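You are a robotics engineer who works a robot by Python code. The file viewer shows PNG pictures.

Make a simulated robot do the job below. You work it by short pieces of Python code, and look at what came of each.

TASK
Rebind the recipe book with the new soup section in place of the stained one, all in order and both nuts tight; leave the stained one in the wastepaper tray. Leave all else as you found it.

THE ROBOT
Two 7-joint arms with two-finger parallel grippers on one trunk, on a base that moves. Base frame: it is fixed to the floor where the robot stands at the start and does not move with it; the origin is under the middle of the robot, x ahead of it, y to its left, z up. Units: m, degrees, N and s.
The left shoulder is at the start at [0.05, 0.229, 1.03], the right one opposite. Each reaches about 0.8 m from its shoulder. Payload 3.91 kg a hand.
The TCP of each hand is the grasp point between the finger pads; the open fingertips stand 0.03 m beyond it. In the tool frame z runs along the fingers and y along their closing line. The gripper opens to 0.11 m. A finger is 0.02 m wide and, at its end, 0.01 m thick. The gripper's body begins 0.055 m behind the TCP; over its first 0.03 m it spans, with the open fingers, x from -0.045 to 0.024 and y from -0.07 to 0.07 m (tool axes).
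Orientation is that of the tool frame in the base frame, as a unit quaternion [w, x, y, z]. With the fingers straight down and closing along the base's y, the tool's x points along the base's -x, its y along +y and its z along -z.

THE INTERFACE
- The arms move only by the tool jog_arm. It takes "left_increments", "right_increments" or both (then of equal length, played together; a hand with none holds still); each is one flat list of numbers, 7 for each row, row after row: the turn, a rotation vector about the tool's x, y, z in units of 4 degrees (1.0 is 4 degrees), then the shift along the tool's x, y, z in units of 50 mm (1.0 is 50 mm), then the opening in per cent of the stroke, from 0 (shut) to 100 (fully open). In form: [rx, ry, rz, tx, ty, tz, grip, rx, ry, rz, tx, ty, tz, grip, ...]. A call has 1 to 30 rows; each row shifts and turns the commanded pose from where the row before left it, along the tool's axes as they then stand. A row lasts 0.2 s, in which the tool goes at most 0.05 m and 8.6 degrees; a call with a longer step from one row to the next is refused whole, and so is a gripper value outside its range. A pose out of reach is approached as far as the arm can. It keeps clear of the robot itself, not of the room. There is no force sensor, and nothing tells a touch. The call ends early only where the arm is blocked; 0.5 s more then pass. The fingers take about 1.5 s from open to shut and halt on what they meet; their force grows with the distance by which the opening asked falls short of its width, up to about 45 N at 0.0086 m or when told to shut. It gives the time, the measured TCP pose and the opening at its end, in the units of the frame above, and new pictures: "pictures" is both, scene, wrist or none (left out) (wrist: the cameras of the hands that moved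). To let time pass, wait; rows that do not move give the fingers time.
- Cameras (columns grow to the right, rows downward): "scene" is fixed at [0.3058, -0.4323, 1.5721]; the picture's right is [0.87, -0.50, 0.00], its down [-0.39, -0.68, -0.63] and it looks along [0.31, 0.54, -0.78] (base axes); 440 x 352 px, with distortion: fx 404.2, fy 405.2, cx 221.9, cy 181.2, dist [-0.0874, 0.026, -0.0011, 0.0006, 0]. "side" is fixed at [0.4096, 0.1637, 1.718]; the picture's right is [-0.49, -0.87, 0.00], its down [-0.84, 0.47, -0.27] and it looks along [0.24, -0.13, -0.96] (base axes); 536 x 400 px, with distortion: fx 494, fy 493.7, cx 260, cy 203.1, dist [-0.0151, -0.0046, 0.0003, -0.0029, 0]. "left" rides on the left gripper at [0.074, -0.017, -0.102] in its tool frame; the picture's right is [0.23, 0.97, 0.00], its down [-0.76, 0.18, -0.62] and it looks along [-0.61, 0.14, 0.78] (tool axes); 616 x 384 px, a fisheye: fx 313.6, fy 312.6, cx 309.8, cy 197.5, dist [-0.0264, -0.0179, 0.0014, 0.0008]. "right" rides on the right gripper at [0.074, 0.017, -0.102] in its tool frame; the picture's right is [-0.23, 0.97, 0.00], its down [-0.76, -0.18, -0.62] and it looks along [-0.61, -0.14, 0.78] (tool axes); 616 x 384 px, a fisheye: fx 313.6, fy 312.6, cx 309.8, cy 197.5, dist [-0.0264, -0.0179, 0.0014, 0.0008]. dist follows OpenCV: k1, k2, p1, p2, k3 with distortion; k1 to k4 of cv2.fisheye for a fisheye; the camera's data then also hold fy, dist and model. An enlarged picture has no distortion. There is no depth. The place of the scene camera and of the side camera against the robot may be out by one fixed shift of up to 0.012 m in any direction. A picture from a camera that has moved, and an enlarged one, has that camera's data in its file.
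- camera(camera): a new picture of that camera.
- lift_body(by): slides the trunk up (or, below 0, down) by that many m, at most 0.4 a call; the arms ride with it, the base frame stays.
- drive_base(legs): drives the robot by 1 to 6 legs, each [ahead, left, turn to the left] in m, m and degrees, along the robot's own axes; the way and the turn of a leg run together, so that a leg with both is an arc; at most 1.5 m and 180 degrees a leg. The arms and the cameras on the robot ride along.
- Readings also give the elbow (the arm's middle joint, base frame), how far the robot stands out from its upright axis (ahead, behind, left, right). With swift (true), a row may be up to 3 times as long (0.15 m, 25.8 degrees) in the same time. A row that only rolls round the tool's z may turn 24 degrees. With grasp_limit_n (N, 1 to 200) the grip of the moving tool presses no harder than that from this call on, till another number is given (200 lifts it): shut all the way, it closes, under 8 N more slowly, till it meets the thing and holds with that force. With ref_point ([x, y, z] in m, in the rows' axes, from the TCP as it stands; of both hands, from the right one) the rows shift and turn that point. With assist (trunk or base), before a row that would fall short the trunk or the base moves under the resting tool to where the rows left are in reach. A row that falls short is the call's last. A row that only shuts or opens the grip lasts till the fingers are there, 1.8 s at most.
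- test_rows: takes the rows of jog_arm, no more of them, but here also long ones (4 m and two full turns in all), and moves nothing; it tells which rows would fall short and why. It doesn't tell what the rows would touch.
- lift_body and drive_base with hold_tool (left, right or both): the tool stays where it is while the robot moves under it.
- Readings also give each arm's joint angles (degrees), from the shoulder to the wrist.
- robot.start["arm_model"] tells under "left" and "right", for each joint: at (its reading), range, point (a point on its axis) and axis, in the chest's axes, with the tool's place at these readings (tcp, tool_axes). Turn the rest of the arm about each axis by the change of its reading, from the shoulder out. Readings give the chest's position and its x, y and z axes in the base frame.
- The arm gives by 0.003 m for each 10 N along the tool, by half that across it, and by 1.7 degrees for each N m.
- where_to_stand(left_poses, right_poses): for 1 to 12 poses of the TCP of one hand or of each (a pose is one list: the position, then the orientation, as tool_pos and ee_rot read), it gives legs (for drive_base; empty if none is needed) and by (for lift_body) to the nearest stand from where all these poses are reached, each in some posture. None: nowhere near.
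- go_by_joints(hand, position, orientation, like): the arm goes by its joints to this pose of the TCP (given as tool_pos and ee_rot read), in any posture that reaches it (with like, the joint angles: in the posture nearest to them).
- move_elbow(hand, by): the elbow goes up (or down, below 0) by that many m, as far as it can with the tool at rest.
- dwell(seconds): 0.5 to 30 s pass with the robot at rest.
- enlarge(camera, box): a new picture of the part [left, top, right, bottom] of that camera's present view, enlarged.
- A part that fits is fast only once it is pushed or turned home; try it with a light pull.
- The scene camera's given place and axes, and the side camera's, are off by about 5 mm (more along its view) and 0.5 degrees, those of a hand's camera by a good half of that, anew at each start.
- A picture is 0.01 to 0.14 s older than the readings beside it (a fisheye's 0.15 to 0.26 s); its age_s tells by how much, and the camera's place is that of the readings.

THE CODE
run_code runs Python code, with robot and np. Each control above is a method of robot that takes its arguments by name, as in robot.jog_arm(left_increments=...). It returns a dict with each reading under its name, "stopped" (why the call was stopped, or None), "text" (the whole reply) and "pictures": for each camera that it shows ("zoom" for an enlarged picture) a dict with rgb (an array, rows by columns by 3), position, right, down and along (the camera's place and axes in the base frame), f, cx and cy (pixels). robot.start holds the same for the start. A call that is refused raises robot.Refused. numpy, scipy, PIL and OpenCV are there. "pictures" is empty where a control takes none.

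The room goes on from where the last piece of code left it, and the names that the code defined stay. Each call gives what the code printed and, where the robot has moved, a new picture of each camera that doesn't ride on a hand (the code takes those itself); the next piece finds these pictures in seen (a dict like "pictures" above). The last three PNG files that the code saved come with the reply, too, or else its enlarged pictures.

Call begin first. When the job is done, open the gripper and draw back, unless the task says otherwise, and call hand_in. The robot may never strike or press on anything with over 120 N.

Request:
begin()

```text
The code runs in /workdir/runs/start0.
clock: 0.0
left_tool_pos: [0.4764, 0.0532, 0.9984]
left_ee_rot: [-0.001, 0.0, 1.0, 0.0]
left_width: 0.1101
left_joint angles: [100.8, 17.8, -76.0, 81.3, -82.0, 108.4, -113.8]
left_elbow: [0.3448, 0.306, 1.0899]
right_tool_pos: [0.4059, -0.3036, 0.8966]
right_ee_rot: [0.0, 0.0, 1.0, 0.0]
right_width: 0.1102
right_joint angles: [60.7, 59.4, -42.7, 113.4, 84.4, -115.2, 46.7]
right_elbow: [0.2035, -0.4891, 0.9604]
trunk travel left (down, up): [-0.25, 0.253]
robot x, y, heading: [-0.0, -0.001, -0.1]
stands out: [0.523, 0.295, 0.372, 0.562]
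chest position: [-0.0007, 0.0005, 1.0308]
chest axes: [[1.0, 0.0, 0.0], [0.0, 1.0, 0.0], [0.0, 0.0, 1.0]]
at 0 s; pictures: scene, side
```

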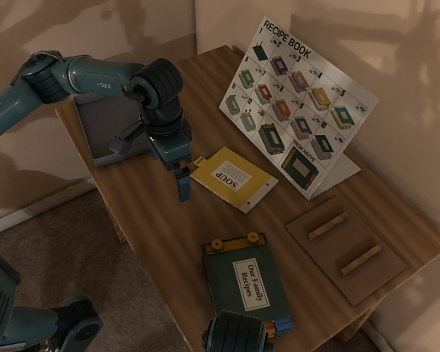

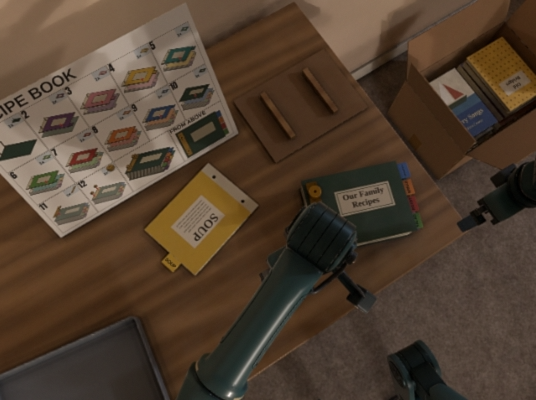

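```python
print(robot.start.keys())
print(robot.start['arm_model'])
from PIL import Image
def sv(p,name,scale=1):
    im=Image.fromarray(np.asarray(p['rgb']).astype(np.uint8))
    if scale!=1: im=im.resize((int(im.width*scale),int(im.height*scale)),Image.LANCZOS)
    im.save(name)
r=robot.enlarge(camera='scene',box=[215,10,385,200]); z=r['pictures']['zoom']; sv(z,'a.png'); print({k:v for k,v in z.items() if k!='rgb'}, z['rgb'].shape)
r=robot.enlarge(camera='side',box=[0,0,240,240]); sv(r['pictures']['zoom'],'b.png')
r=robot.enlarge(camera='scene',box=[180,215,320,352]); sv(r['pictures']['zoom'],'c.png')
```

```text
dict_keys(['stopped', 'text', 'clock', 'left_tool_pos', 'left_ee_rot', 'left_width', 'left_joint angles', 'left_elbow', 'right_tool_pos', 'right_ee_rot', 'right_width', 'right_joint angles', 'right_elbow', 'trunk travel left (down, up)', 'robot x, y, heading', 'stands out', 'chest position', 'chest axes', 'pictures', 'arm_model'])
{'left': {'at': [100.81, 17.75, -76.04, 81.35, -81.96, 108.43, -113.81], 'range': [[-66.0, 170.0], [-23.0, 147.0], [-147.0, 147.0], [2.0, 144.0], [-164.0, 164.0], [-115.0, 115.0], [-172.0, 172.0]], 'point': [[0.05, 0.1646, 0.0], [0.05, 0.229, 0.0], [0.137, 0.2574, 0.0166], [0.3449, 0.305, 0.0612], [0.3995, 0.2305, 0.0942], [0.4776, 0.0535, 0.1587], [0.4776, 0.0535, 0.1037]], 'axis': [[0.0, -1.0, 0.0], [-0.1876, 0.0, 0.9822], [-0.9355, -0.3049, -0.1787], [0.2544, -0.2298, -0.9394], [-0.3833, 0.8679, -0.3161], [0.9148, 0.4039, -0.0001], [0.0001, 0.0, 1.0]], 'slides': [False, False, False, False, False, False, False], 'tcp': [0.4776, 0.0535, -0.0313], 'tool_axes': [[-1.0, -0.0003, 0.0001], [-0.0003, 1.0, 0.0], [-0.0001, 0.0, -1.0]]}, 'right': {'at': [60.68, 59.36, -42.69, 113.4, 84.43, -115.17, 46.72], 'range': [[-66.0, 170.0], [-23.0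, 147.0], [-147.0, 147.0], [2.0, 144.0], [-164.0, 164.0], [-115.0, 115.0], [-172.0, 172.0]], 'point': [[0.05, -0.1646, 0.0], [0.05, -0.229, 0.0], [0.0913, -0.309, -0.0232], [0.2051, -0.4888, -0.0703], [0.2798, -0.4386, -0.0312], [0.4064, -0.3042, 0.0555], [0.4064, -0.3042, 0.0005]], 'axis': [[0.0, -1.0, 0.0], [-0.4896, 0.0, -0.8719], [0.4444, -0.8604, -0.2496], [-0.2194, -0.3746, 0.9008], [0.6206, 0.6589, 0.4252], [0.728, -0.6856, 0.0], [-0.0001, -0.0001, -1.0]], 'slides': [False, False, False, False, False, False, False], 'tcp': [0.4064, -0.3042, -0.1345], 'tool_axes': [[-1.0, 0.0001, 0.0001], [0.0001, 1.0, -0.0001], [-0.0001, -0.0001, -1.0]]}}
{'position': array([ 0.3058, -0.4323,  1.5721]), 'right': array([ 0.8662, -0.4996,  0.    ]), 'down': array([-0.3897, -0.6757, -0.6258]), 'along': array([ 0.3127,  0.5421, -0.78  ]), 'f': 729.3, 'cx': 75.1, 'cy': 316.2, 'age_s': 0.086} (351, 440, 3)
at 0 s; pictures: a.png, b.png, c.png
```

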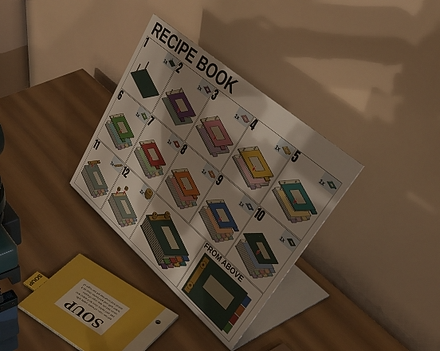

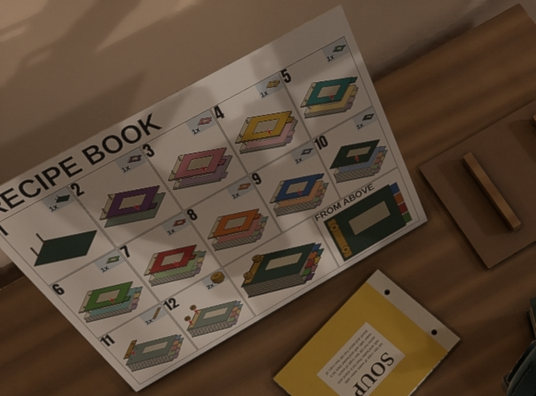

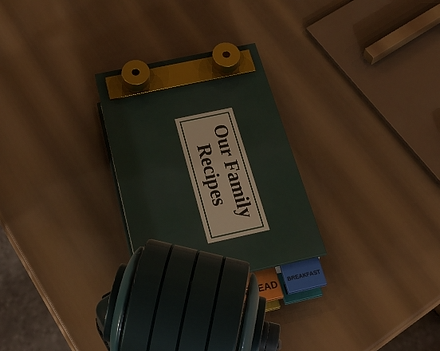

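```python
r=robot.enlarge(camera='side',box=[90,30,230,150]); sv(r['pictures']['zoom'],'a.png',2)
r=robot.enlarge(camera='side',box=[0,110,170,240]); sv(r['pictures']['zoom'],'b.png',2)
r=robot.enlarge(camera='side',box=[90,100,240,190]); sv(r['pictures']['zoom'],'c.png',2)
```

```text
at 0 s; pictures: a.png, b.png, c.png
```

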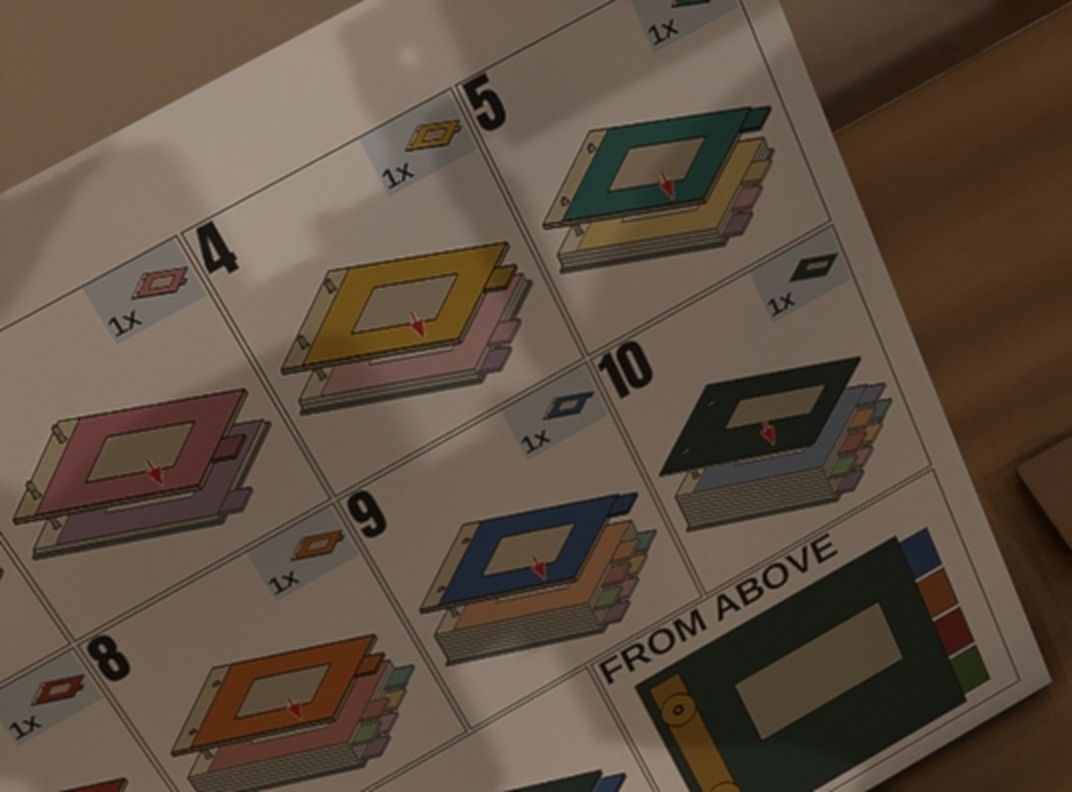

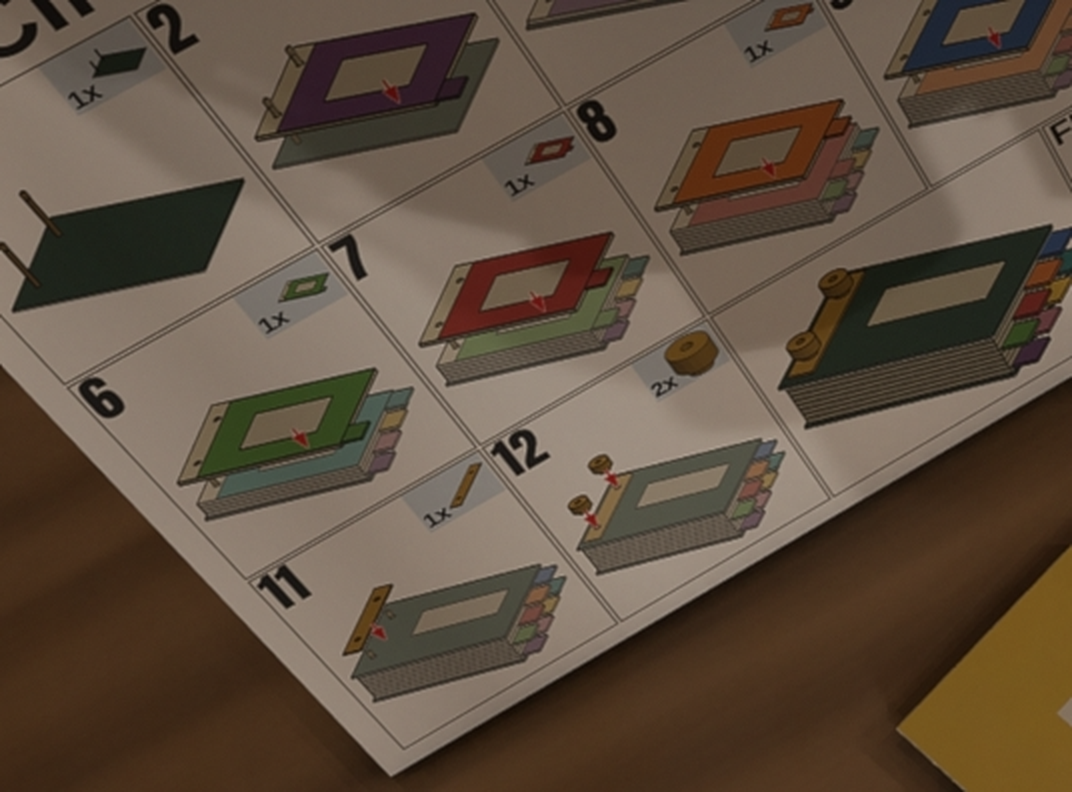

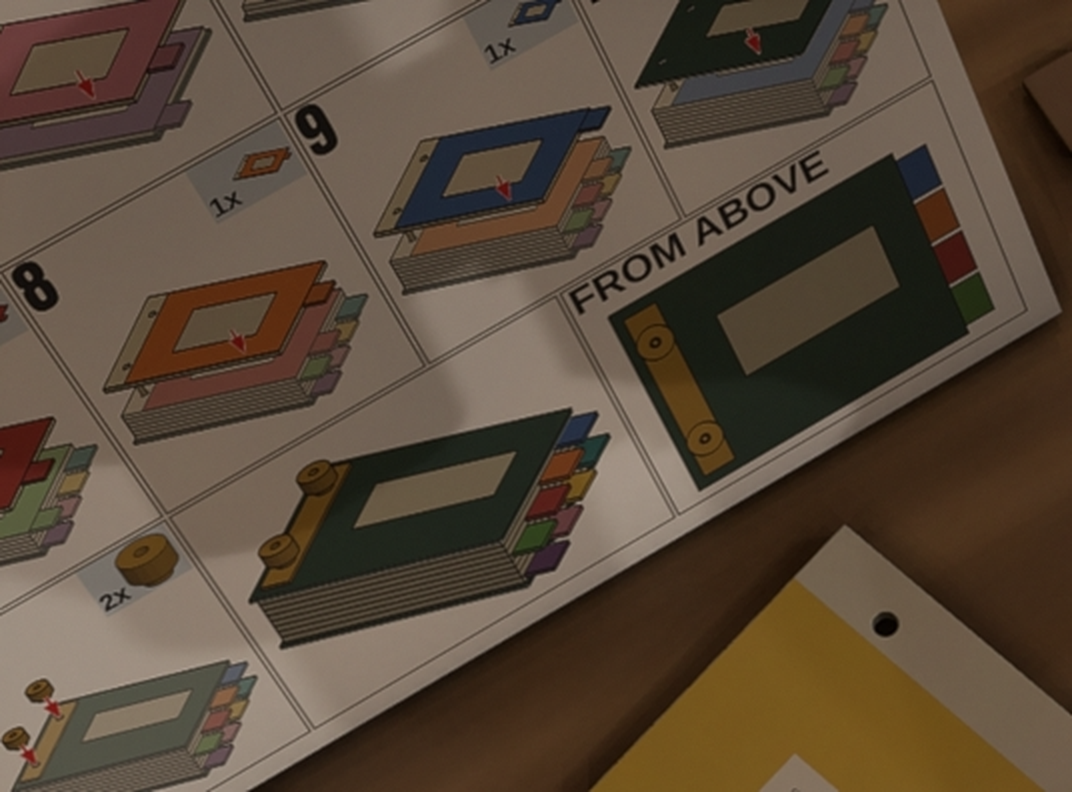

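```python
r=robot.camera(camera='left'); print(r['pictures'].keys()); p=r['pictures']['left']; sv(p,'a.png',1.5); print({k:v for k,v in p.items() if k!='rgb'})
r=robot.camera(camera='right'); sv(r['pictures']['right'],'b.png',1.5)
r=robot.enlarge(camera='side',box=[280,140,440,270]); sv(r['pictures']['zoom'],'c.png',2)
```

```text
dict_keys(['left'])
{'position': array([0.4029, 0.0367, 1.1003]), 'right': array([-2.276e-01,  9.738e-01,  3.000e-04]), 'down': array([0.7609, 0.1776, 0.624 ]), 'along': array([ 0.6076,  0.1422, -0.7814]), 'f': 313.6, 'cx': 309.8, 'cy': 197.5, 'fy': 312.6, 'dist': array([-0.0264, -0.0179,  0.0014,  0.0008]), 'model': 'fisheye', 'age_s': 0.187}
at 0 s; pictures: a.png, b.png, c.png
```

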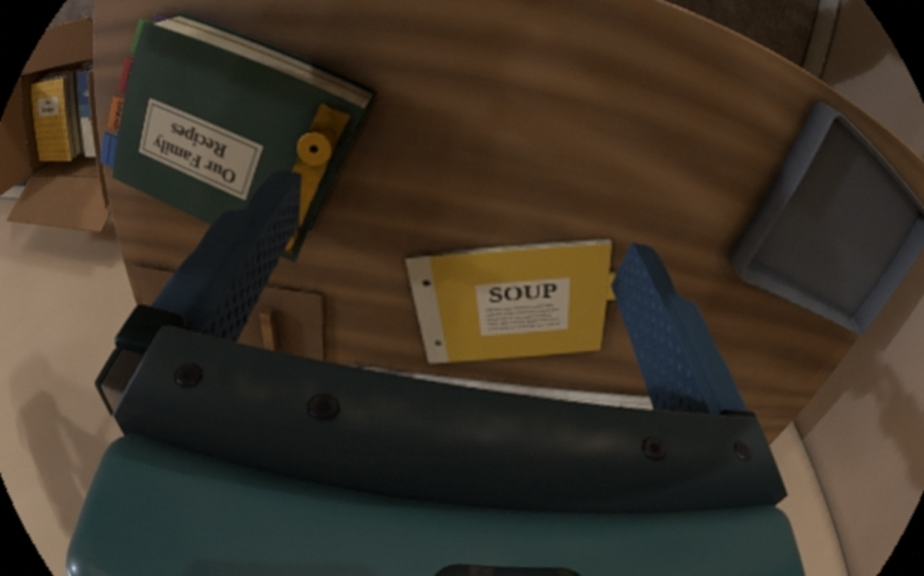

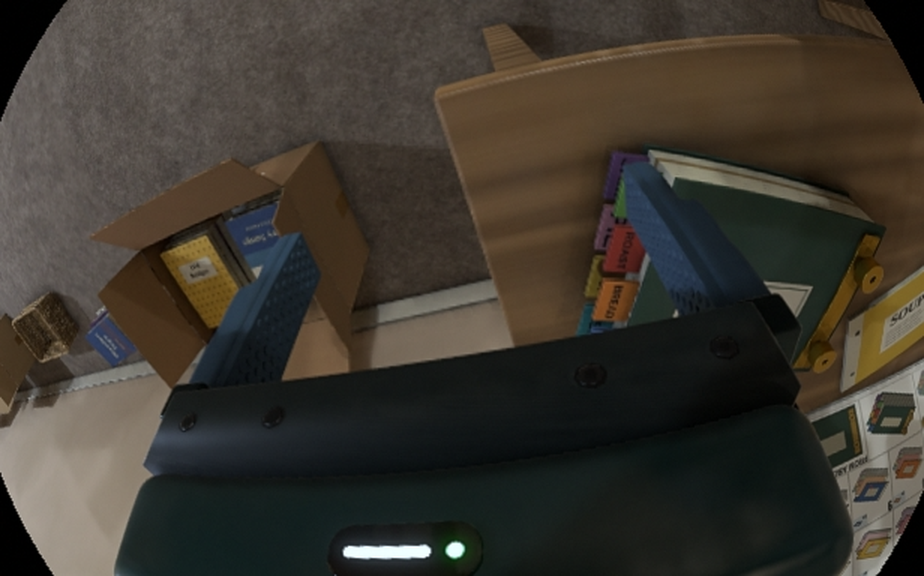

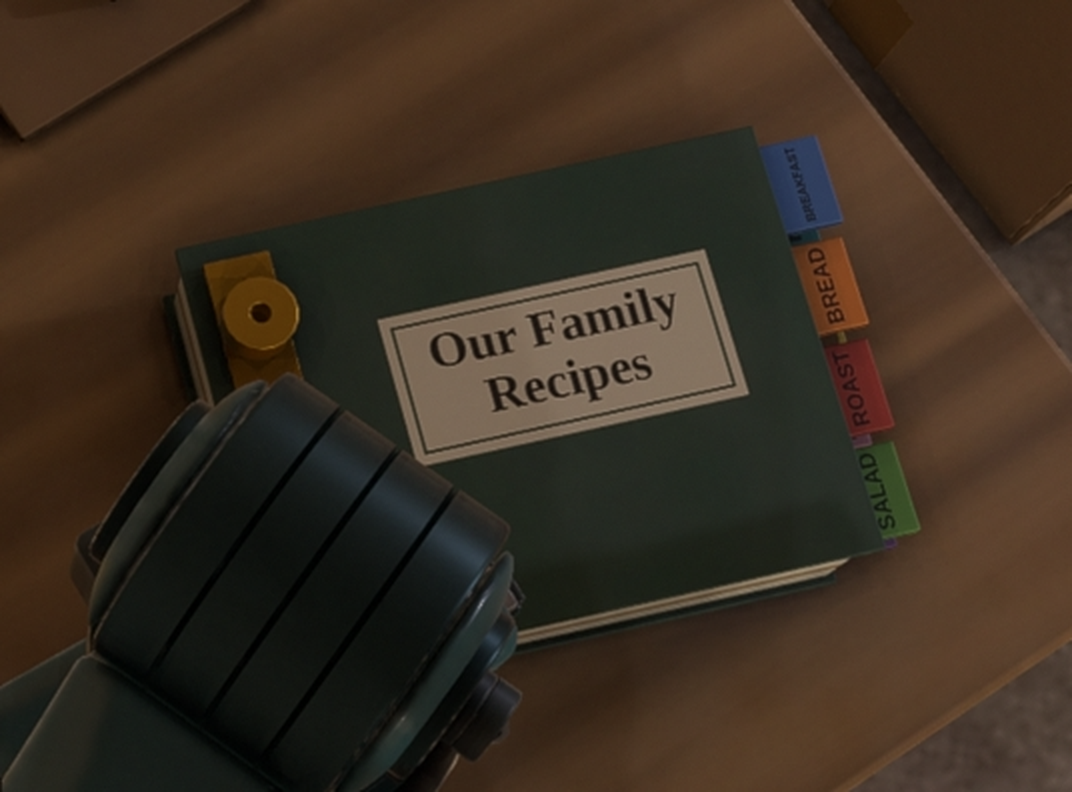

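```python
import time, cv2
from scipy.spatial.transform import Rotation as Rot
from PIL import Image, ImageDraw
np.set_printoptions(precision=4,suppress=True,linewidth=150)
def q2R(q): return Rot.from_quat([q[1],q[2],q[3],q[0]]).as_matrix()
def R2q(R):
    q=Rot.from_matrix(R).as_quat(); return [float(q[3]),float(q[0]),float(q[1]),float(q[2])]
S={k:v for k,v in robot.start.items() if k not in('pictures','text')}
def upd(r):
    for k,v in r.items():
        if k not in('pictures','text'): S[k]=v
    return r
def pose(h): return np.array(S[h+'_tool_pos'],float), q2R(S[h+'_ee_rot'])
def proj(p,X):
    X=np.atleast_2d(np.asarray(X,float)); d=X-np.asarray(p['position'])
    x=d@np.asarray(p['right']); y=d@np.asarray(p['down']); z=d@np.asarray(p['along'])
    fx=p['f']; fy=p.get('fy',fx); D=p.get('dist',None)
    if p.get('model')=='fisheye':
        r=np.hypot(x,y); th=np.arctan2(r,z); td=th*(1+D[0]*th**2+D[1]*th**4+D[2]*th**6+D[3]*th**8)
        u=x/np.maximum(r,1e-12)*td; v=y/np.maximum(r,1e-12)*td
    else:
        u=x/z; v=y/z
        if D is not None:
            r2=u*u+v*v; k=1+D[0]*r2+D[1]*r2**2+D[4]*r2**3
            u,v=u*k+2*D[2]*u*v+D[3]*(r2+2*u*u), v*k+D[2]*(r2+2*v*v)+2*D[3]*u*v
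    return np.stack([fx*u+p['cx'],fy*v+p['cy']],1)
def ray(p,uv):
    fx=p['f']; fy=p.get('fy',fx); D=p.get('dist',None)
    u=(uv[0]-p['cx'])/fx; v=(uv[1]-p['cy'])/fy
    if p.get('model')=='fisheye':
        td=np.hypot(u,v); th=td
        for i in range(30): th=td/(1+D[0]*th**2+D[1]*th**4+D[2]*th**6+D[3]*th**8)
        c=np.array([np.sin(th)*u/max(td,1e-12),np.sin(th)*v/max(td,1e-12),np.cos(th)])
    else:
        if D is not None:
            u0,v0=u,v
            for i in range(30):
                r2=u*u+v*v; k=1+D[0]*r2+D[1]*r2**2+D[4]*r2**3
                u,v=(u0-2*D[2]*u*v-D[3]*(r2+2*u*u))/k,(v0-D[2]*(r2+2*v*v)-2*D[3]*u*v)/k
        c=np.array([u,v,1.])
    d=c[0]*np.asarray(p['right'])+c[1]*np.asarray(p['down'])+c[2]*np.asarray(p['along'])
    return np.asarray(p['position'],float), d/np.linalg.norm(d)
def onz(p,uv,z):
    o,d=ray(p,uv); return o+d*(z-o[2])/d[2]
def tri(obs):
    A=np.zeros((3,3)); b=np.zeros(3); rs=[]
    for p,uv in obs:
        o,d=ray(p,uv); M=np.eye(3)-np.outer(d,d); A+=M; b+=M@o; rs.append((o,M))
    X=np.linalg.solve(A,b); return X,[round(float(np.linalg.norm(M@(X-o)))*1000,2) for o,M in rs]
def Rz(a):
    a=np.radians(a); return np.array([[np.cos(a),-np.sin(a),0],[np.sin(a),np.cos(a),0],[0,0,1]])
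RD=np.diag([-1.,1,-1])
CMD={h:pose(h) for h in('left','right')}
GRIP={'left':100,'right':100}
def mkrows(p0,R0,p1,R1,g,step=0.04,astep=7.5):
    rv=Rot.from_matrix(R0.T@R1).as_rotvec(); ang=np.degrees(np.linalg.norm(rv)); dist=np.linalg.norm(p1-p0)
    n=int(max(1,np.ceil(dist/step-1e-9),np.ceil(ang/astep-1e-9)))
    rows=[]; R=R0.copy(); dR=Rot.from_rotvec(rv/n).as_matrix()
    for i in range(n):
        t=R.T@(p1-p0)/n
        rows.append(list(np.degrees(rv/n)/4)+list(t/0.05)+[g]); R=R@dR
    return rows
def flat(rows): return [float(x) for r in rows for x in r]
def st(h):
    p,R=pose(h); print(h,'pos',p,'z',R[:,2],'y',R[:,1],'w',S[h+'_width'],'J',S[h+'_joint angles'])
r=robot.test_rows(left_increments=flat(mkrows(*pose('left'),np.array([0.40,0.32,1.1]),RD,100)))
print(r['text'])
r=upd(robot.jog_arm(left_increments=flat(mkrows(*pose('left'),np.array([0.40,0.32,1.1]),RD,100))))
print(r['text'])
```

```text
every row is in reach
clock: 2.1
left_tool_pos: [0.4041, 0.32, 1.0992]
left_ee_rot: [0.0, 0.0, 1.0, -0.002]
left_width: 0.1101
left_joint angles: [138.7, 56.5, -107.0, 93.0, -61.7, 112.5, -141.8]
left_elbow: [0.178, 0.4777, 1.1631]
right_tool_pos: [0.4059, -0.3038, 0.8967]
right_ee_rot: [0.0, 0.0, 1.0, 0.0]
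right_width: 0.1102
right_joint angles: [60.9, 59.3, -42.6, 113.4, 84.6, -115.4, 46.8]
right_elbow: [0.2043, -0.4885, 0.9587]
left joints allow a turn about the tool's z of: [30.0, -320.0]
trunk travel left (down, up): [-0.25, 0.253]
robot x, y, heading: [-0.0, -0.001, -0.1]
stands out: [0.455, 0.295, 0.544, 0.562]
chest position: [0.0012, 0.0006, 1.0296]
chest axes: [[1.0, -0.0001, -0.0001], [0.0001, 1.0, 0.0001], [0.0001, -0.0001, 1.0]]
at 2 s; pictures: scene, side
```

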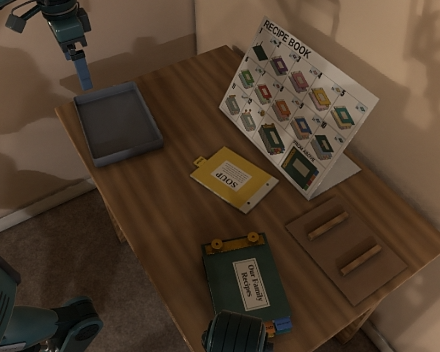

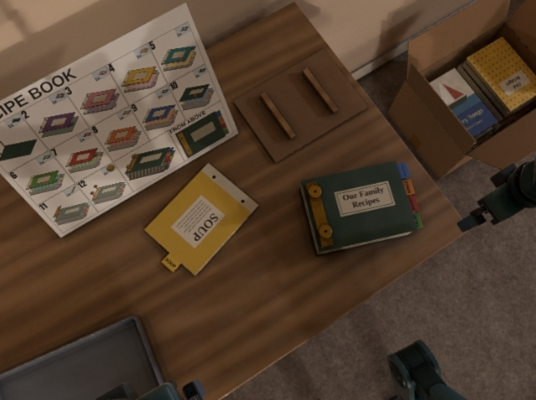

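```python
def zoom(cam,box,name=None,sc=2):
    p=robot.enlarge(camera=cam,box=[float(b) for b in box])['pictures']['zoom']
    if name: sv(p,name,sc)
    return p
def cam(c,name=None,sc=1.5):
    p=robot.camera(camera=c)['pictures'][c]
    if name: sv(p,name,sc)
    return p
r=upd(robot.dwell(seconds=1)); st('left')
A1=zoom('side',[280,140,440,270],'a.png'); B1=zoom('scene',[180,215,320,352],'b.png')
A2=zoom('side',[220,40,380,170],'c.png')
```

```text
left pos [0.4043 0.3195 1.0989] z [ 0.  0. -1.] y [-0.002  1.     0.   ] w 0.1101 J [138.6, 56.4, -106.9, 93.0, -61.8, 112.5, -141.6]
at 3 s; pictures: scene, side, a.png, b.png, c.png
```

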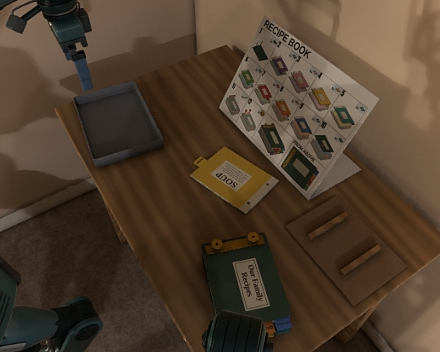

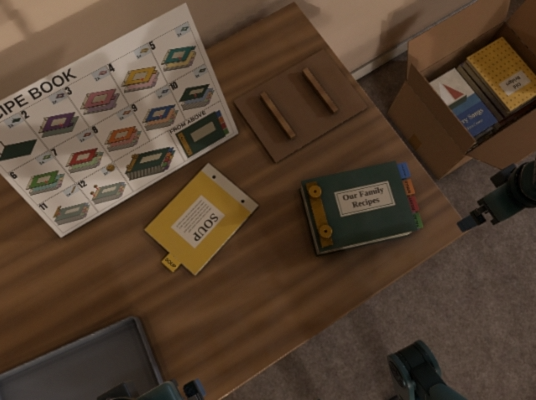

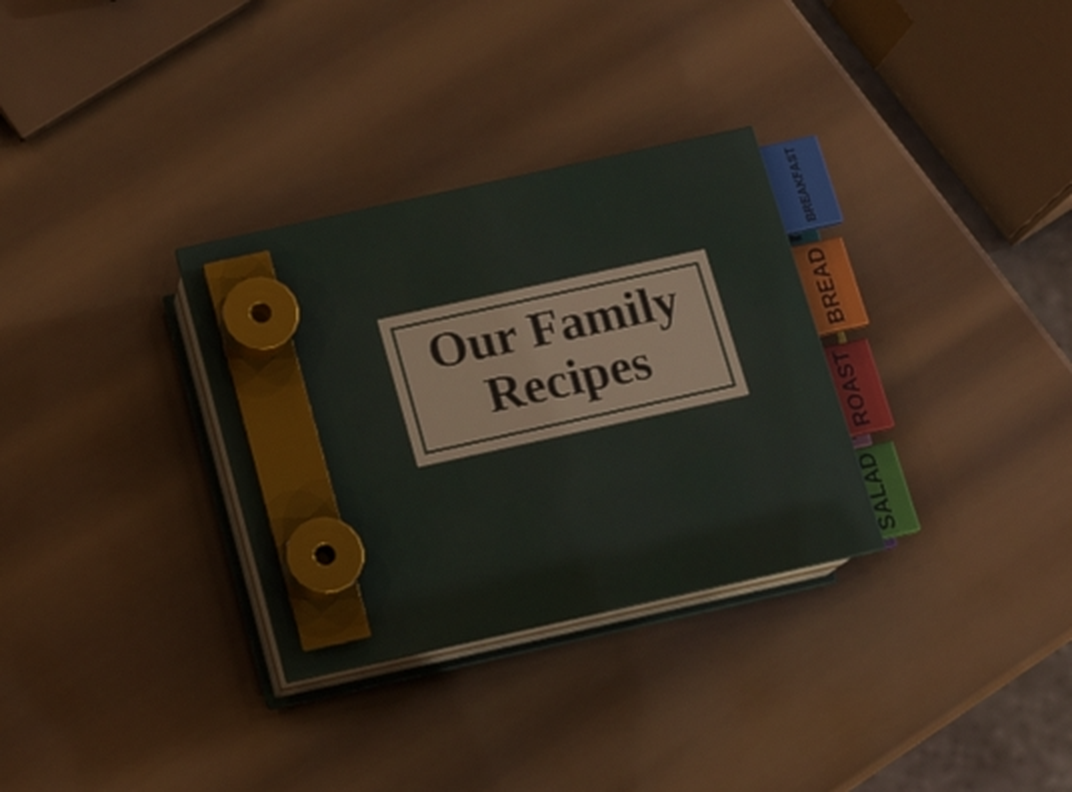

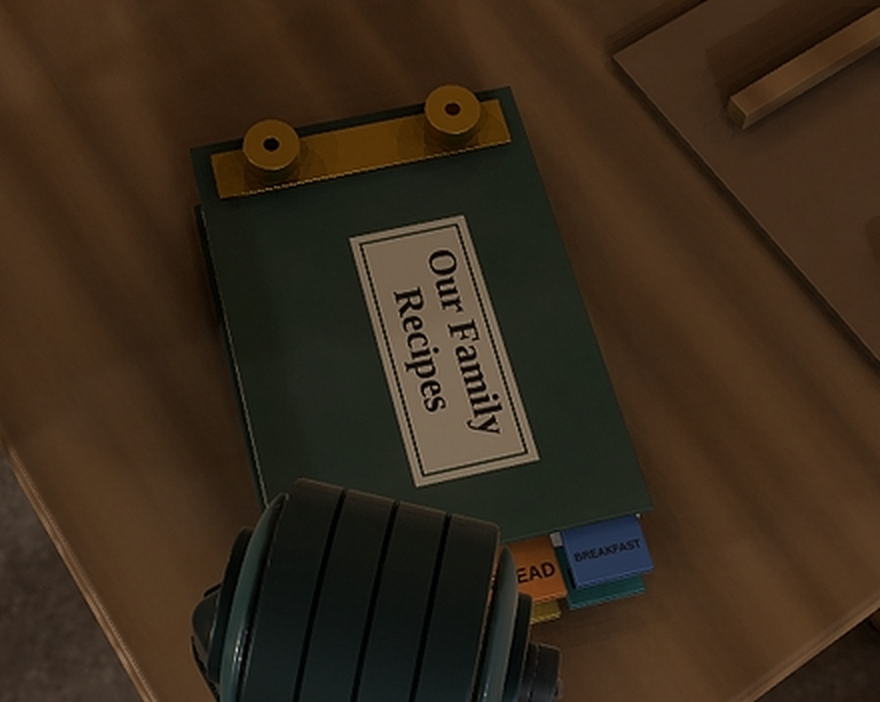

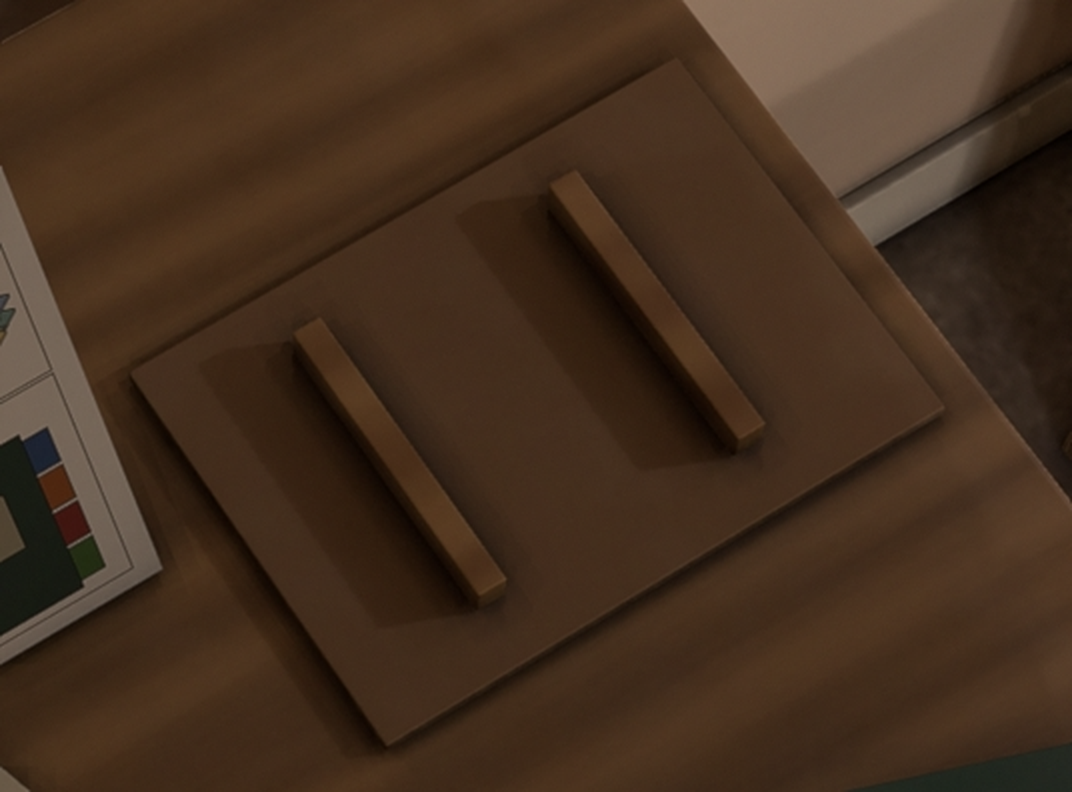

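```python
B2=zoom('scene',[275,180,425,310],'a.png'); A3=zoom('side',[130,155,280,285],'b.png'); B3=zoom('scene',[180,135,290,225],'c.png')
```

```text
at 3 s; pictures: a.png, b.png, c.png
```

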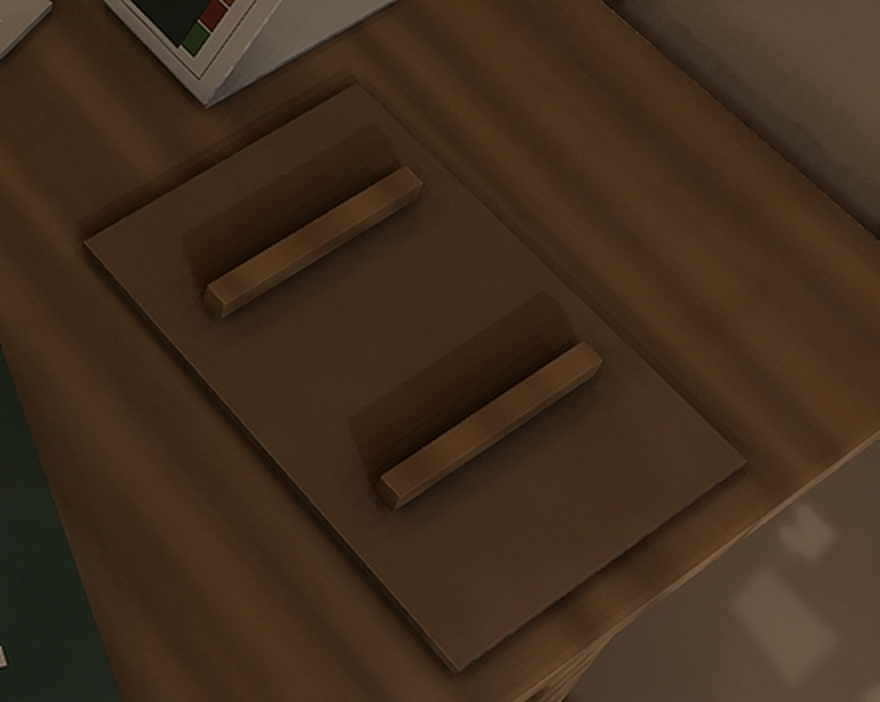

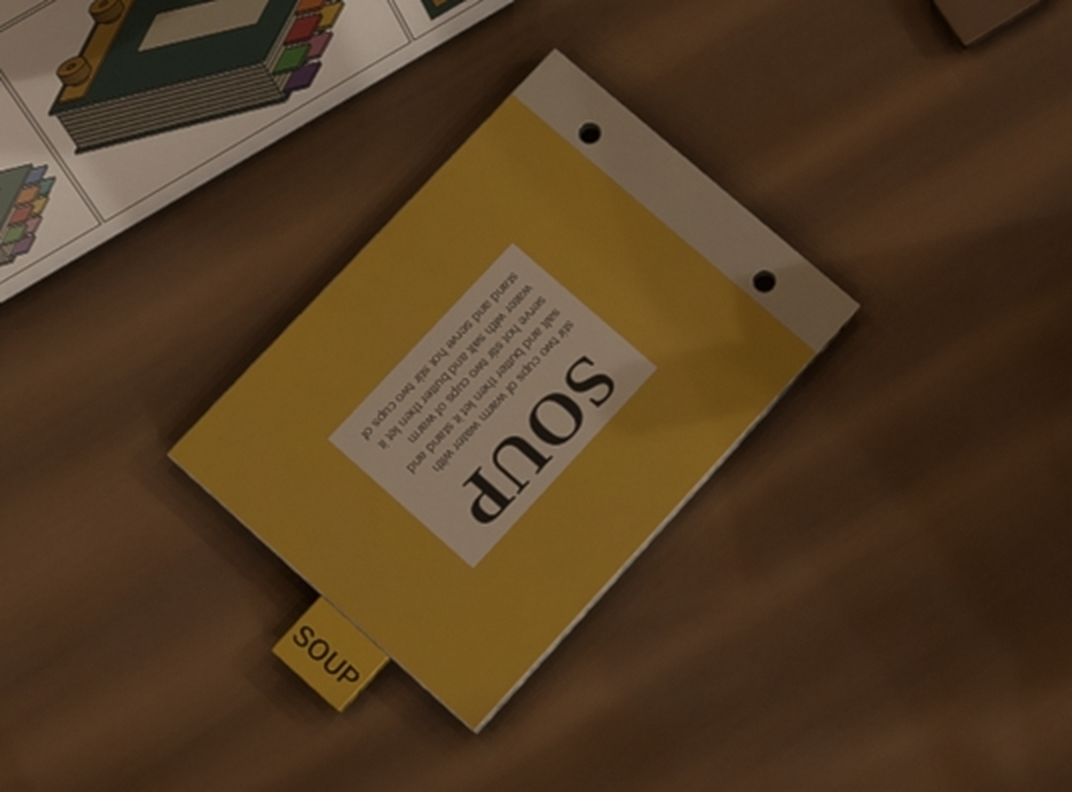

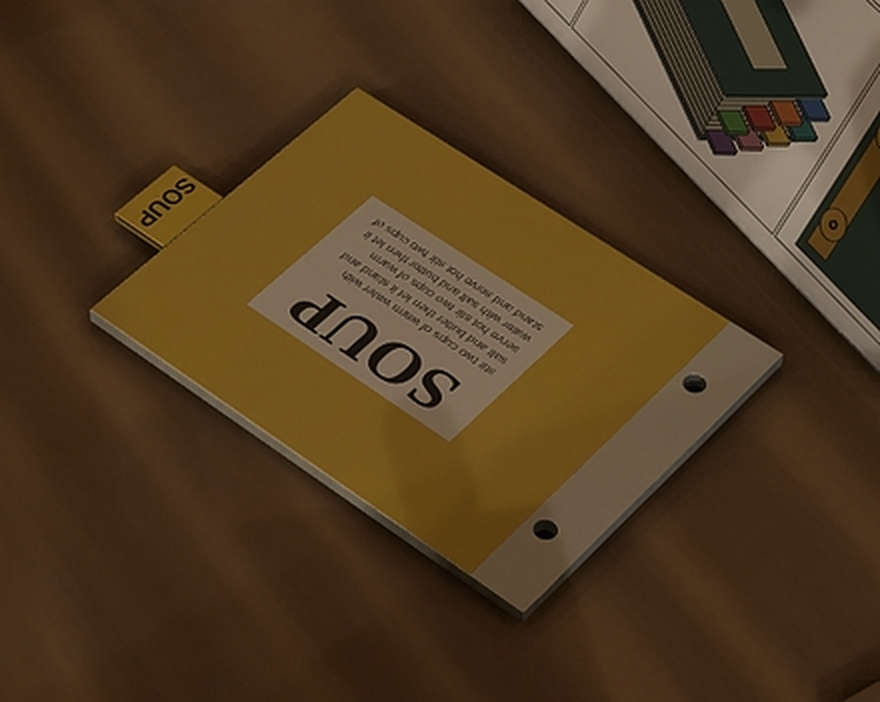

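```python
def u2(x,y,sc=2): return ((x+0.5)/sc-0.5,(y+0.5)/sc-0.5)
def T(name,*obs):
    X,e=tri([(p,u2(*uv)) for p,uv in obs]); print(name,X,e); return X
nf=T('nut far',(A1,(260,313)),(B1,(452,108)))
nn=T('nut near',(A1,(325,554)),(B1,(271,144)))
c1=T('cover far spine',(A1,(176,249)),(B1,(511,87)))
c2=T('cover near spine',(A1,(285,685)),(B1,(191,148)))
c3=T('cover far fore',(A1,(751,127)),(B1,(653,509)))
T('strip far',(A1,(270,251)),(B1,(511,142)))
T('strip far2',(A1,(204,265)),(B1,(498,100)))
T('strip near',(A1,(370,635)),(B1,(220,197)))
T('tab blue',(A1,(817,137)),(B1,(653,570)))
print('rack')
T('b1',(A2,(132,373)),(B2,(357,84)));T('b2',(A2,(678,59)),(B2,(746,462)));T('b3',(A2,(944,408)),(B2,(457,668)));T('b4',(A2,(388,743)),(B2,(84,243)))
T('r1',(A2,(320,318)),(B2,(422,184)));T('r1',(A2,(506,580)),(B2,(223,302)));T('r2',(A2,(576,170)),(B2,(602,361)));T('r2',(A2,(764,425)),(B2,(400,495)))
print('new')
T('h1',(A3,(590,132)),(B3,(694,383)));T('h2',(A3,(764,281)),(B3,(545,529)))
T('c',(A3,(555,49)),(B3,(782,355)));T('c',(A3,(859,305)),(B3,(523,612)));T('c',(A3,(476,730)),(B3,(90,314)));T('c',(A3,(167,455)),(B3,(358,88)))
T('tab',(A3,(273,649)),(B3,(174,166)));T('tab',(A3,(340,709)),(B3,(115,213)))
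```

```text
nut far [ 0.5992 -0.0663  0.8012] [3.02, 3.02]
nut near [ 0.5211 -0.0429  0.8025] [3.38, 3.38]
cover far spine [ 0.6369 -0.0594  0.7781] [2.69, 2.69]
cover near spine [ 0.4947 -0.0151  0.7795] [2.65, 2.65]
cover far fore [ 0.579  -0.2498  0.7752] [3.61, 3.61]
strip far [ 0.6199 -0.085   0.7818] [3.06, 3.06]
strip far2 [ 0.6267 -0.0638  0.7815] [2.8, 2.8]
strip near [ 0.4938 -0.0457  0.7845] [3.5, 3.5]
tab blue [ 0.5657 -0.2686  0.7718] [3.61, 3.61]
rack
b1 [ 0.8838 -0.037   0.7253] [2.29, 2.29]
b2 [ 0.8995 -0.2813  0.721 ] [2.29, 2.29]
b3 [ 0.7259 -0.2891  0.7232] [2.92, 2.92]
b4 [ 0.7115 -0.0462  0.7271] [3.07, 3.07]
r1 [ 0.8631 -0.1043  0.7384] [2.43, 2.43]
r1 [ 0.74   -0.11    0.7419] [2.56, 2.56]
r2 [ 0.8698 -0.2167  0.7374] [2.5, 2.5]
r2 [ 0.7475 -0.222   0.7394] [2.23, 2.23]
new
h1 [0.747  0.0841 0.7289] [2.72, 2.72]
h2 [0.6701 0.0575 0.7291] [2.84, 2.84]
c [0.7809 0.0802 0.7273] [2.54, 2.54]
c [0.6466 0.0333 0.7288] [3.0, 3.0]
c [0.5821 0.2139 0.7294] [2.92, 2.92]
c [0.7167 0.2619 0.7285] [1.87, 1.87]
tab [0.6392 0.2599 0.7304] [2.37, 2.37]
tab [0.6102 0.2495 0.7315] [2.59, 2.59]
at 3 s; pictures: none, as the robot has not moved
```

```python
ps=cam('side'); pc=cam('scene')
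for uv in [(468,224),(322,3),(222,397),(380,110)]: print('side',uv,onz(ps,uv,0.72))
for uv in [(54,107),(225,45),(190,345),(439,270),(75,97),(135,82),(164,140),(95,166)]: print('scene',uv,onz(pc,uv,0.72),onz(pc,uv,0.75))
def move(h,p,R=None,g=None,step=0.04,astep=7.5,pics='none',**kw):
    p0,R0=pose(h)
    if R is None: R=R0
    if g is not None: GRIP[h]=g
    rows=mkrows(p0,R0,np.array(p,float),R,GRIP[h],step,astep)
    for i in range(0,len(rows),30):
        r=upd(robot.jog_arm(**{h+'_increments':flat(rows[i:i+30])},pictures=pics,**kw))
        if r['stopped']: print('STOPPED',r['stopped']); break
    return r
def test(h,*poses):
    p0,R0=pose(h); rows=[]
    for p,R in poses:
        rows+=mkrows(p0,R0,np.array(p,float),R,GRIP[h],0.3,45); p0,R0=np.array(p,float),R
    print(robot.test_rows(**{h+'_increments':flat(rows)})['text'])
def Rzy(z,y):
    z=np.array(z,float); z/=np.linalg.norm(z); y=np.array(y,float); y-=z*(y@z); y/=np.linalg.norm(y); return np.stack([np.cross(y,z),y,z],1)
def Rzx(z,x):
    z=np.array(z,float); z/=np.linalg.norm(z); x=np.array(x,float); x-=z*(x@z); x/=np.linalg.norm(x); return np.stack([x,np.cross(z,x),z],1)
bu=(c3-c1); bu[2]=0; bu/=np.linalg.norm(bu); bv=np.array([-bu[1],bu[0],0]); ez=np.array([0,0,1.])
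print(bu,bv)
tabc=(c3+c2+(c3-c1))/2; print(tabc)
for pit in (0,15,30):
  for sg in (1,-1):
    z=bu*-np.cos(np.radians(pit))-ez*np.sin(np.radians(pit))
    R=Rzy(z,sg*ez)
    print(pit,sg,robot.where_to_stand(right_poses=[list(tabc+bu*0.035+[0,0,-0.02])+R2q(R),list(tabc+bu*0.1+[0,0,0.05])+R2q(R)])['text'])
```

```text
side (468, 224) [ 0.4009 -0.3299  0.72  ]
side (322, 3) [ 1.0116 -0.346   0.72  ]
side (222, 397) [0.3565 0.2758 0.72  ]
side (380, 110) [ 0.7097 -0.3122  0.72  ]
scene (54, 107) [0.3301 0.6968 0.72  ] [0.3292 0.657  0.75  ]
scene (225, 45) [0.9833 0.7192 0.72  ] [0.9594 0.6787 0.75  ]
scene (190, 345) [ 0.3741 -0.182   0.72  ] [ 0.3717 -0.1908  0.75  ]
scene (439, 270) [ 0.956  -0.3272  0.72  ] [ 0.9331 -0.3309  0.75  ]
scene (75, 97) [0.4046 0.71   0.72  ] [0.4011 0.6698 0.75  ]
scene (135, 82) [0.6068 0.6811 0.72  ] [0.5962 0.6419 0.75  ]
scene (164, 140) [0.577  0.3799 0.72  ] [0.5675 0.3514 0.75  ]
scene (95, 166) [0.3655 0.3855 0.72  ] [0.3634 0.3567 0.75  ]
[-0.2912 -0.9567  0.    ] [ 0.9567 -0.2912  0.    ]
[ 0.5079 -0.2276  0.7759]
0 1 legs: []
by: -0.1
0 -1 legs: []
by: -0.1
15 1 legs: []
by: -0.1
15 -1 legs: []
by: -0.1
30 1 legs: []
by: 0.0
30 -1 legs: []
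by: 0.0
at 3 s; pictures: scene, side
```

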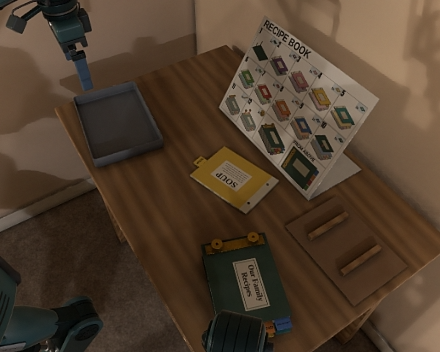

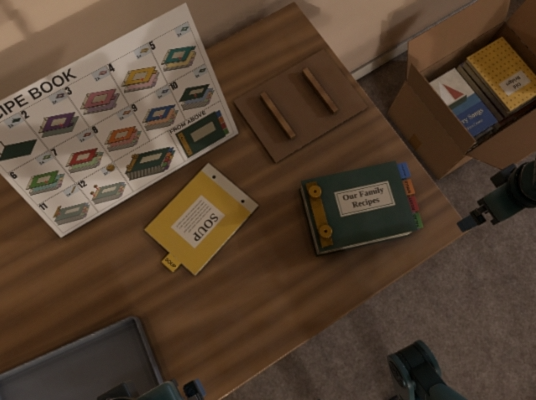

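```python
def ortho(p,c,ex,ey,W,H,res,name=None,grid=None,gain=1.5):
    # image right = ex, image up = ey, centre c
    c=np.array(c,float); ex=np.array(ex,float); ey=np.array(ey,float)
    nx=int(round(W/res)); ny=int(round(H/res))
    a=(np.arange(nx)-nx/2)*res; b=-(np.arange(ny)-ny/2)*res
    X=c+a[None,:,None]*ex+b[:,None,None]*ey
    uv=proj(p,X.reshape(-1,3)).reshape(ny,nx,2).astype(np.float32)
    im=cv2.remap(np.asarray(p['rgb']).astype(np.uint8),uv[...,0],uv[...,1],cv2.INTER_CUBIC)
    raw=im.copy()
    im=np.clip(im.astype(float)*gain,0,255).astype(np.uint8)
    if name:
        I=Image.fromarray(im); d=ImageDraw.Draw(I,'RGBA')
        if grid:
            for k in range(-int(W/2/grid),int(W/2/grid)+1):
                x=nx/2+k*grid/res; d.line([x,0,x,ny],fill=(0,255,255,70)); d.text((x+2,2),'%g'%round(k*grid*1000,1),fill=(255,255,255,255))
            for k in range(-int(H/2/grid),int(H/2/grid)+1):
                y=ny/2-k*grid/res; d.line([0,y,nx,y],fill=(0,255,255,70)); d.text((2,y+2),'%g'%round(k*grid*1000,1),fill=(255,255,255,255))
        I.save(name)
    return raw
ortho(ps,[0.6,0,0.72],[0,-1,0],[1,0,0],1.3,0.9,0.0012,'a.png',0.1); ortho(pc,[0.6,0,0.72],[0,-1,0],[1,0,0],1.5,0.9,0.0014,'b.png',0.1);
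```

```text
at 3 s; pictures: a.png, b.png
```

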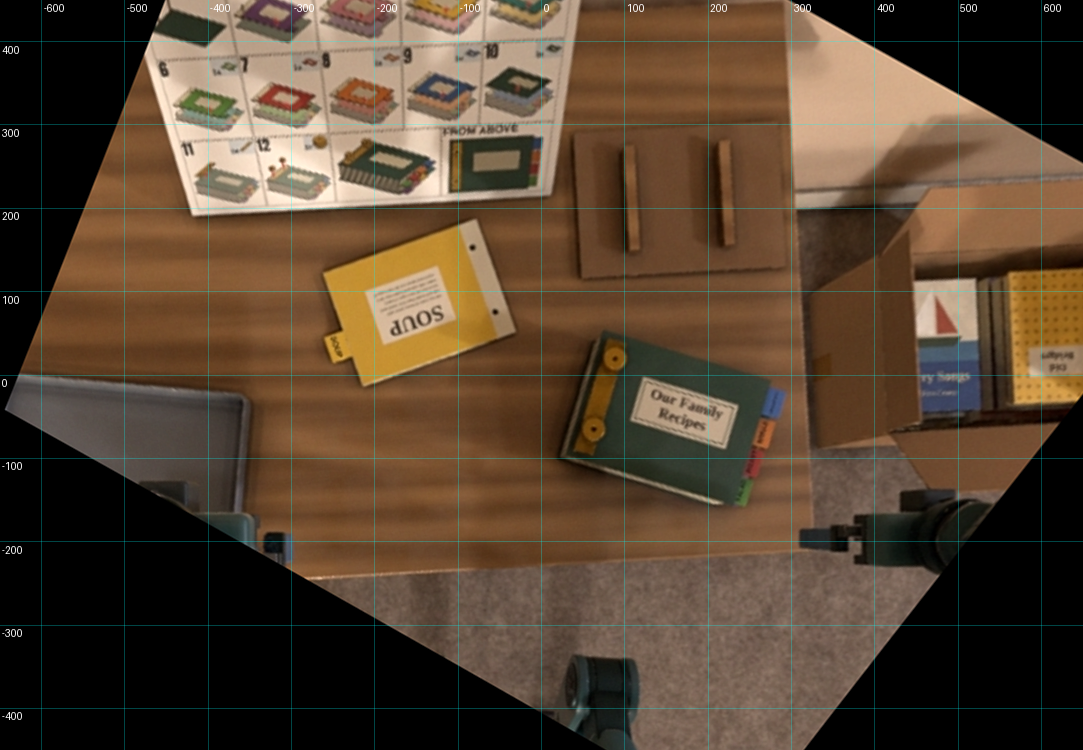

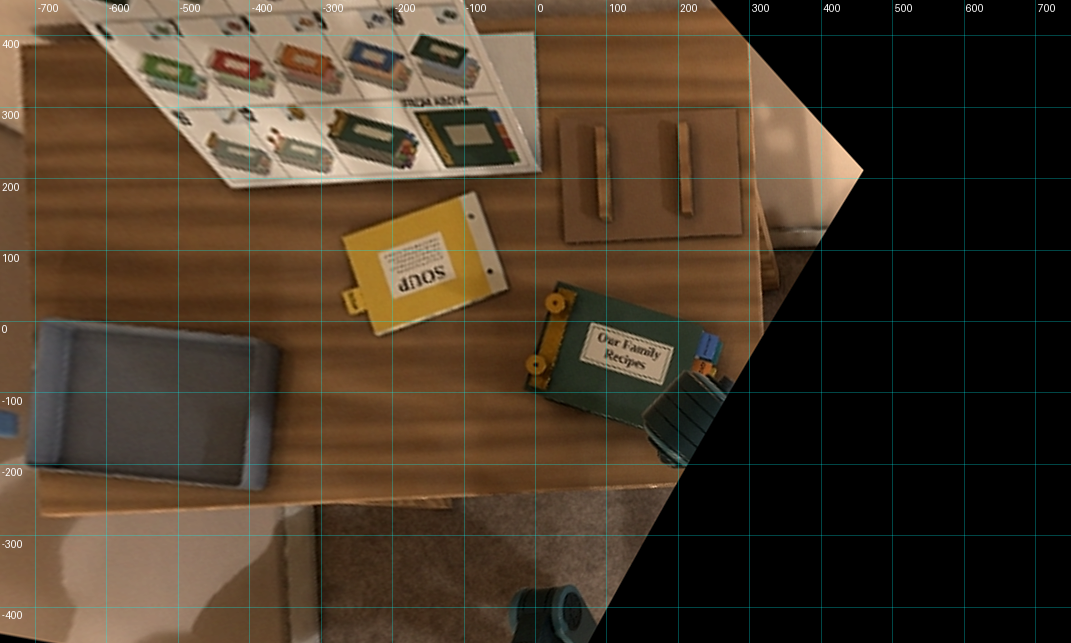

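```python
move('right',[0.42,-0.40,1.02],RD); st('right')
r=upd(robot.lift_body(by=-0.1)); st('right'); st('left'); print(S['chest position'])
for sg in (1,-1):
    R=Rzy(-bu,sg*ez)
    test('right',(tabc+bu*0.15+[0,0,0.12],R),(tabc+bu*0.12+[0,0,-0.01],R),(tabc+bu*0.03+[0,0,-0.02],R))
```

```text
right pos [ 0.4186 -0.4005  1.0164] z [-0.002  0.002 -1.   ] y [0.    1.    0.002] w 0.1102 J [107.4, 68.9, -79.7, 94.7, 99.2, -115.7, 28.4]
right pos [ 0.4198 -0.401   0.9176] z [ 0.  0. -1.] y [0. 1. 0.] w 0.1102 J [109.8, 68.7, -82.3, 94.3, 99.9, -115.3, 28.3]
left pos [0.4032 0.3196 1.0006] z [ 0.  0. -1.] y [-0.002  1.     0.   ] w 0.1101 J [139.1, 56.4, -107.4, 93.1, -61.6, 112.4, -141.7]
[-0.0002, 0.0001, 0.9293]
every row is in reach
right hand would fall short: row 4, 5, 6 (row 4: joint 3, 5 at its end (1 is at the shoulder); short by 0.009 m and 25.0 degrees; another posture of the arm reaches the last pose; with assist the robot looks for a place from which the rows are in reach)
at 6 s; pictures: scene, side
```

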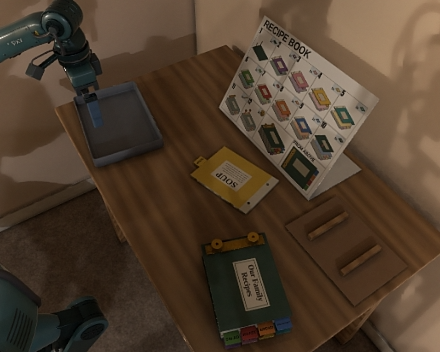

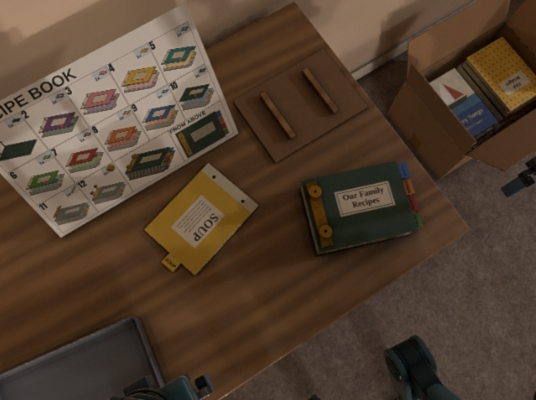

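```python
RH=Rzy(-bu,ez)
move('right',tabc+bu*0.15+[0,0,0.12],RH); st('right')
move('right',tabc+bu*0.13+bv*0.03+[0,0,-0.02],RH); st('right'); print(tabc+bu*0.13+bv*0.03+[0,0,-0.02])
upd(robot.dwell(seconds=0.5)); st('right')
P1=cam('right','a.png')
Bz=zoom('scene',[205,295,305,352],'b.png')
```

```text
right pos [ 0.4625 -0.3709  0.8962] z [ 0.2923  0.9563 -0.0036] y [-0.0036  0.0048  1.    ] w 0.1102 J [32.1, 76.1, -24.4, 83.3, 165.0, -74.0, 7.1]
right pos [ 0.4972 -0.3587  0.7554] z [0.2923 0.9563 0.0048] y [-0.0048 -0.0036  1.    ] w 0.1102 J [24.8, 52.2, -12.3, 67.8, 142.4, -83.3, 1.4]
[ 0.4987 -0.3607  0.7559]
right pos [ 0.4977 -0.359   0.7551] z [0.2925 0.9563 0.005 ] y [ 0.0034 -0.0062  1.    ] w 0.1102 J [25.0, 52.2, -12.5, 67.5, 142.5, -83.4, 1.8]
at 11 s; pictures: scene, side, a.png, b.png
```

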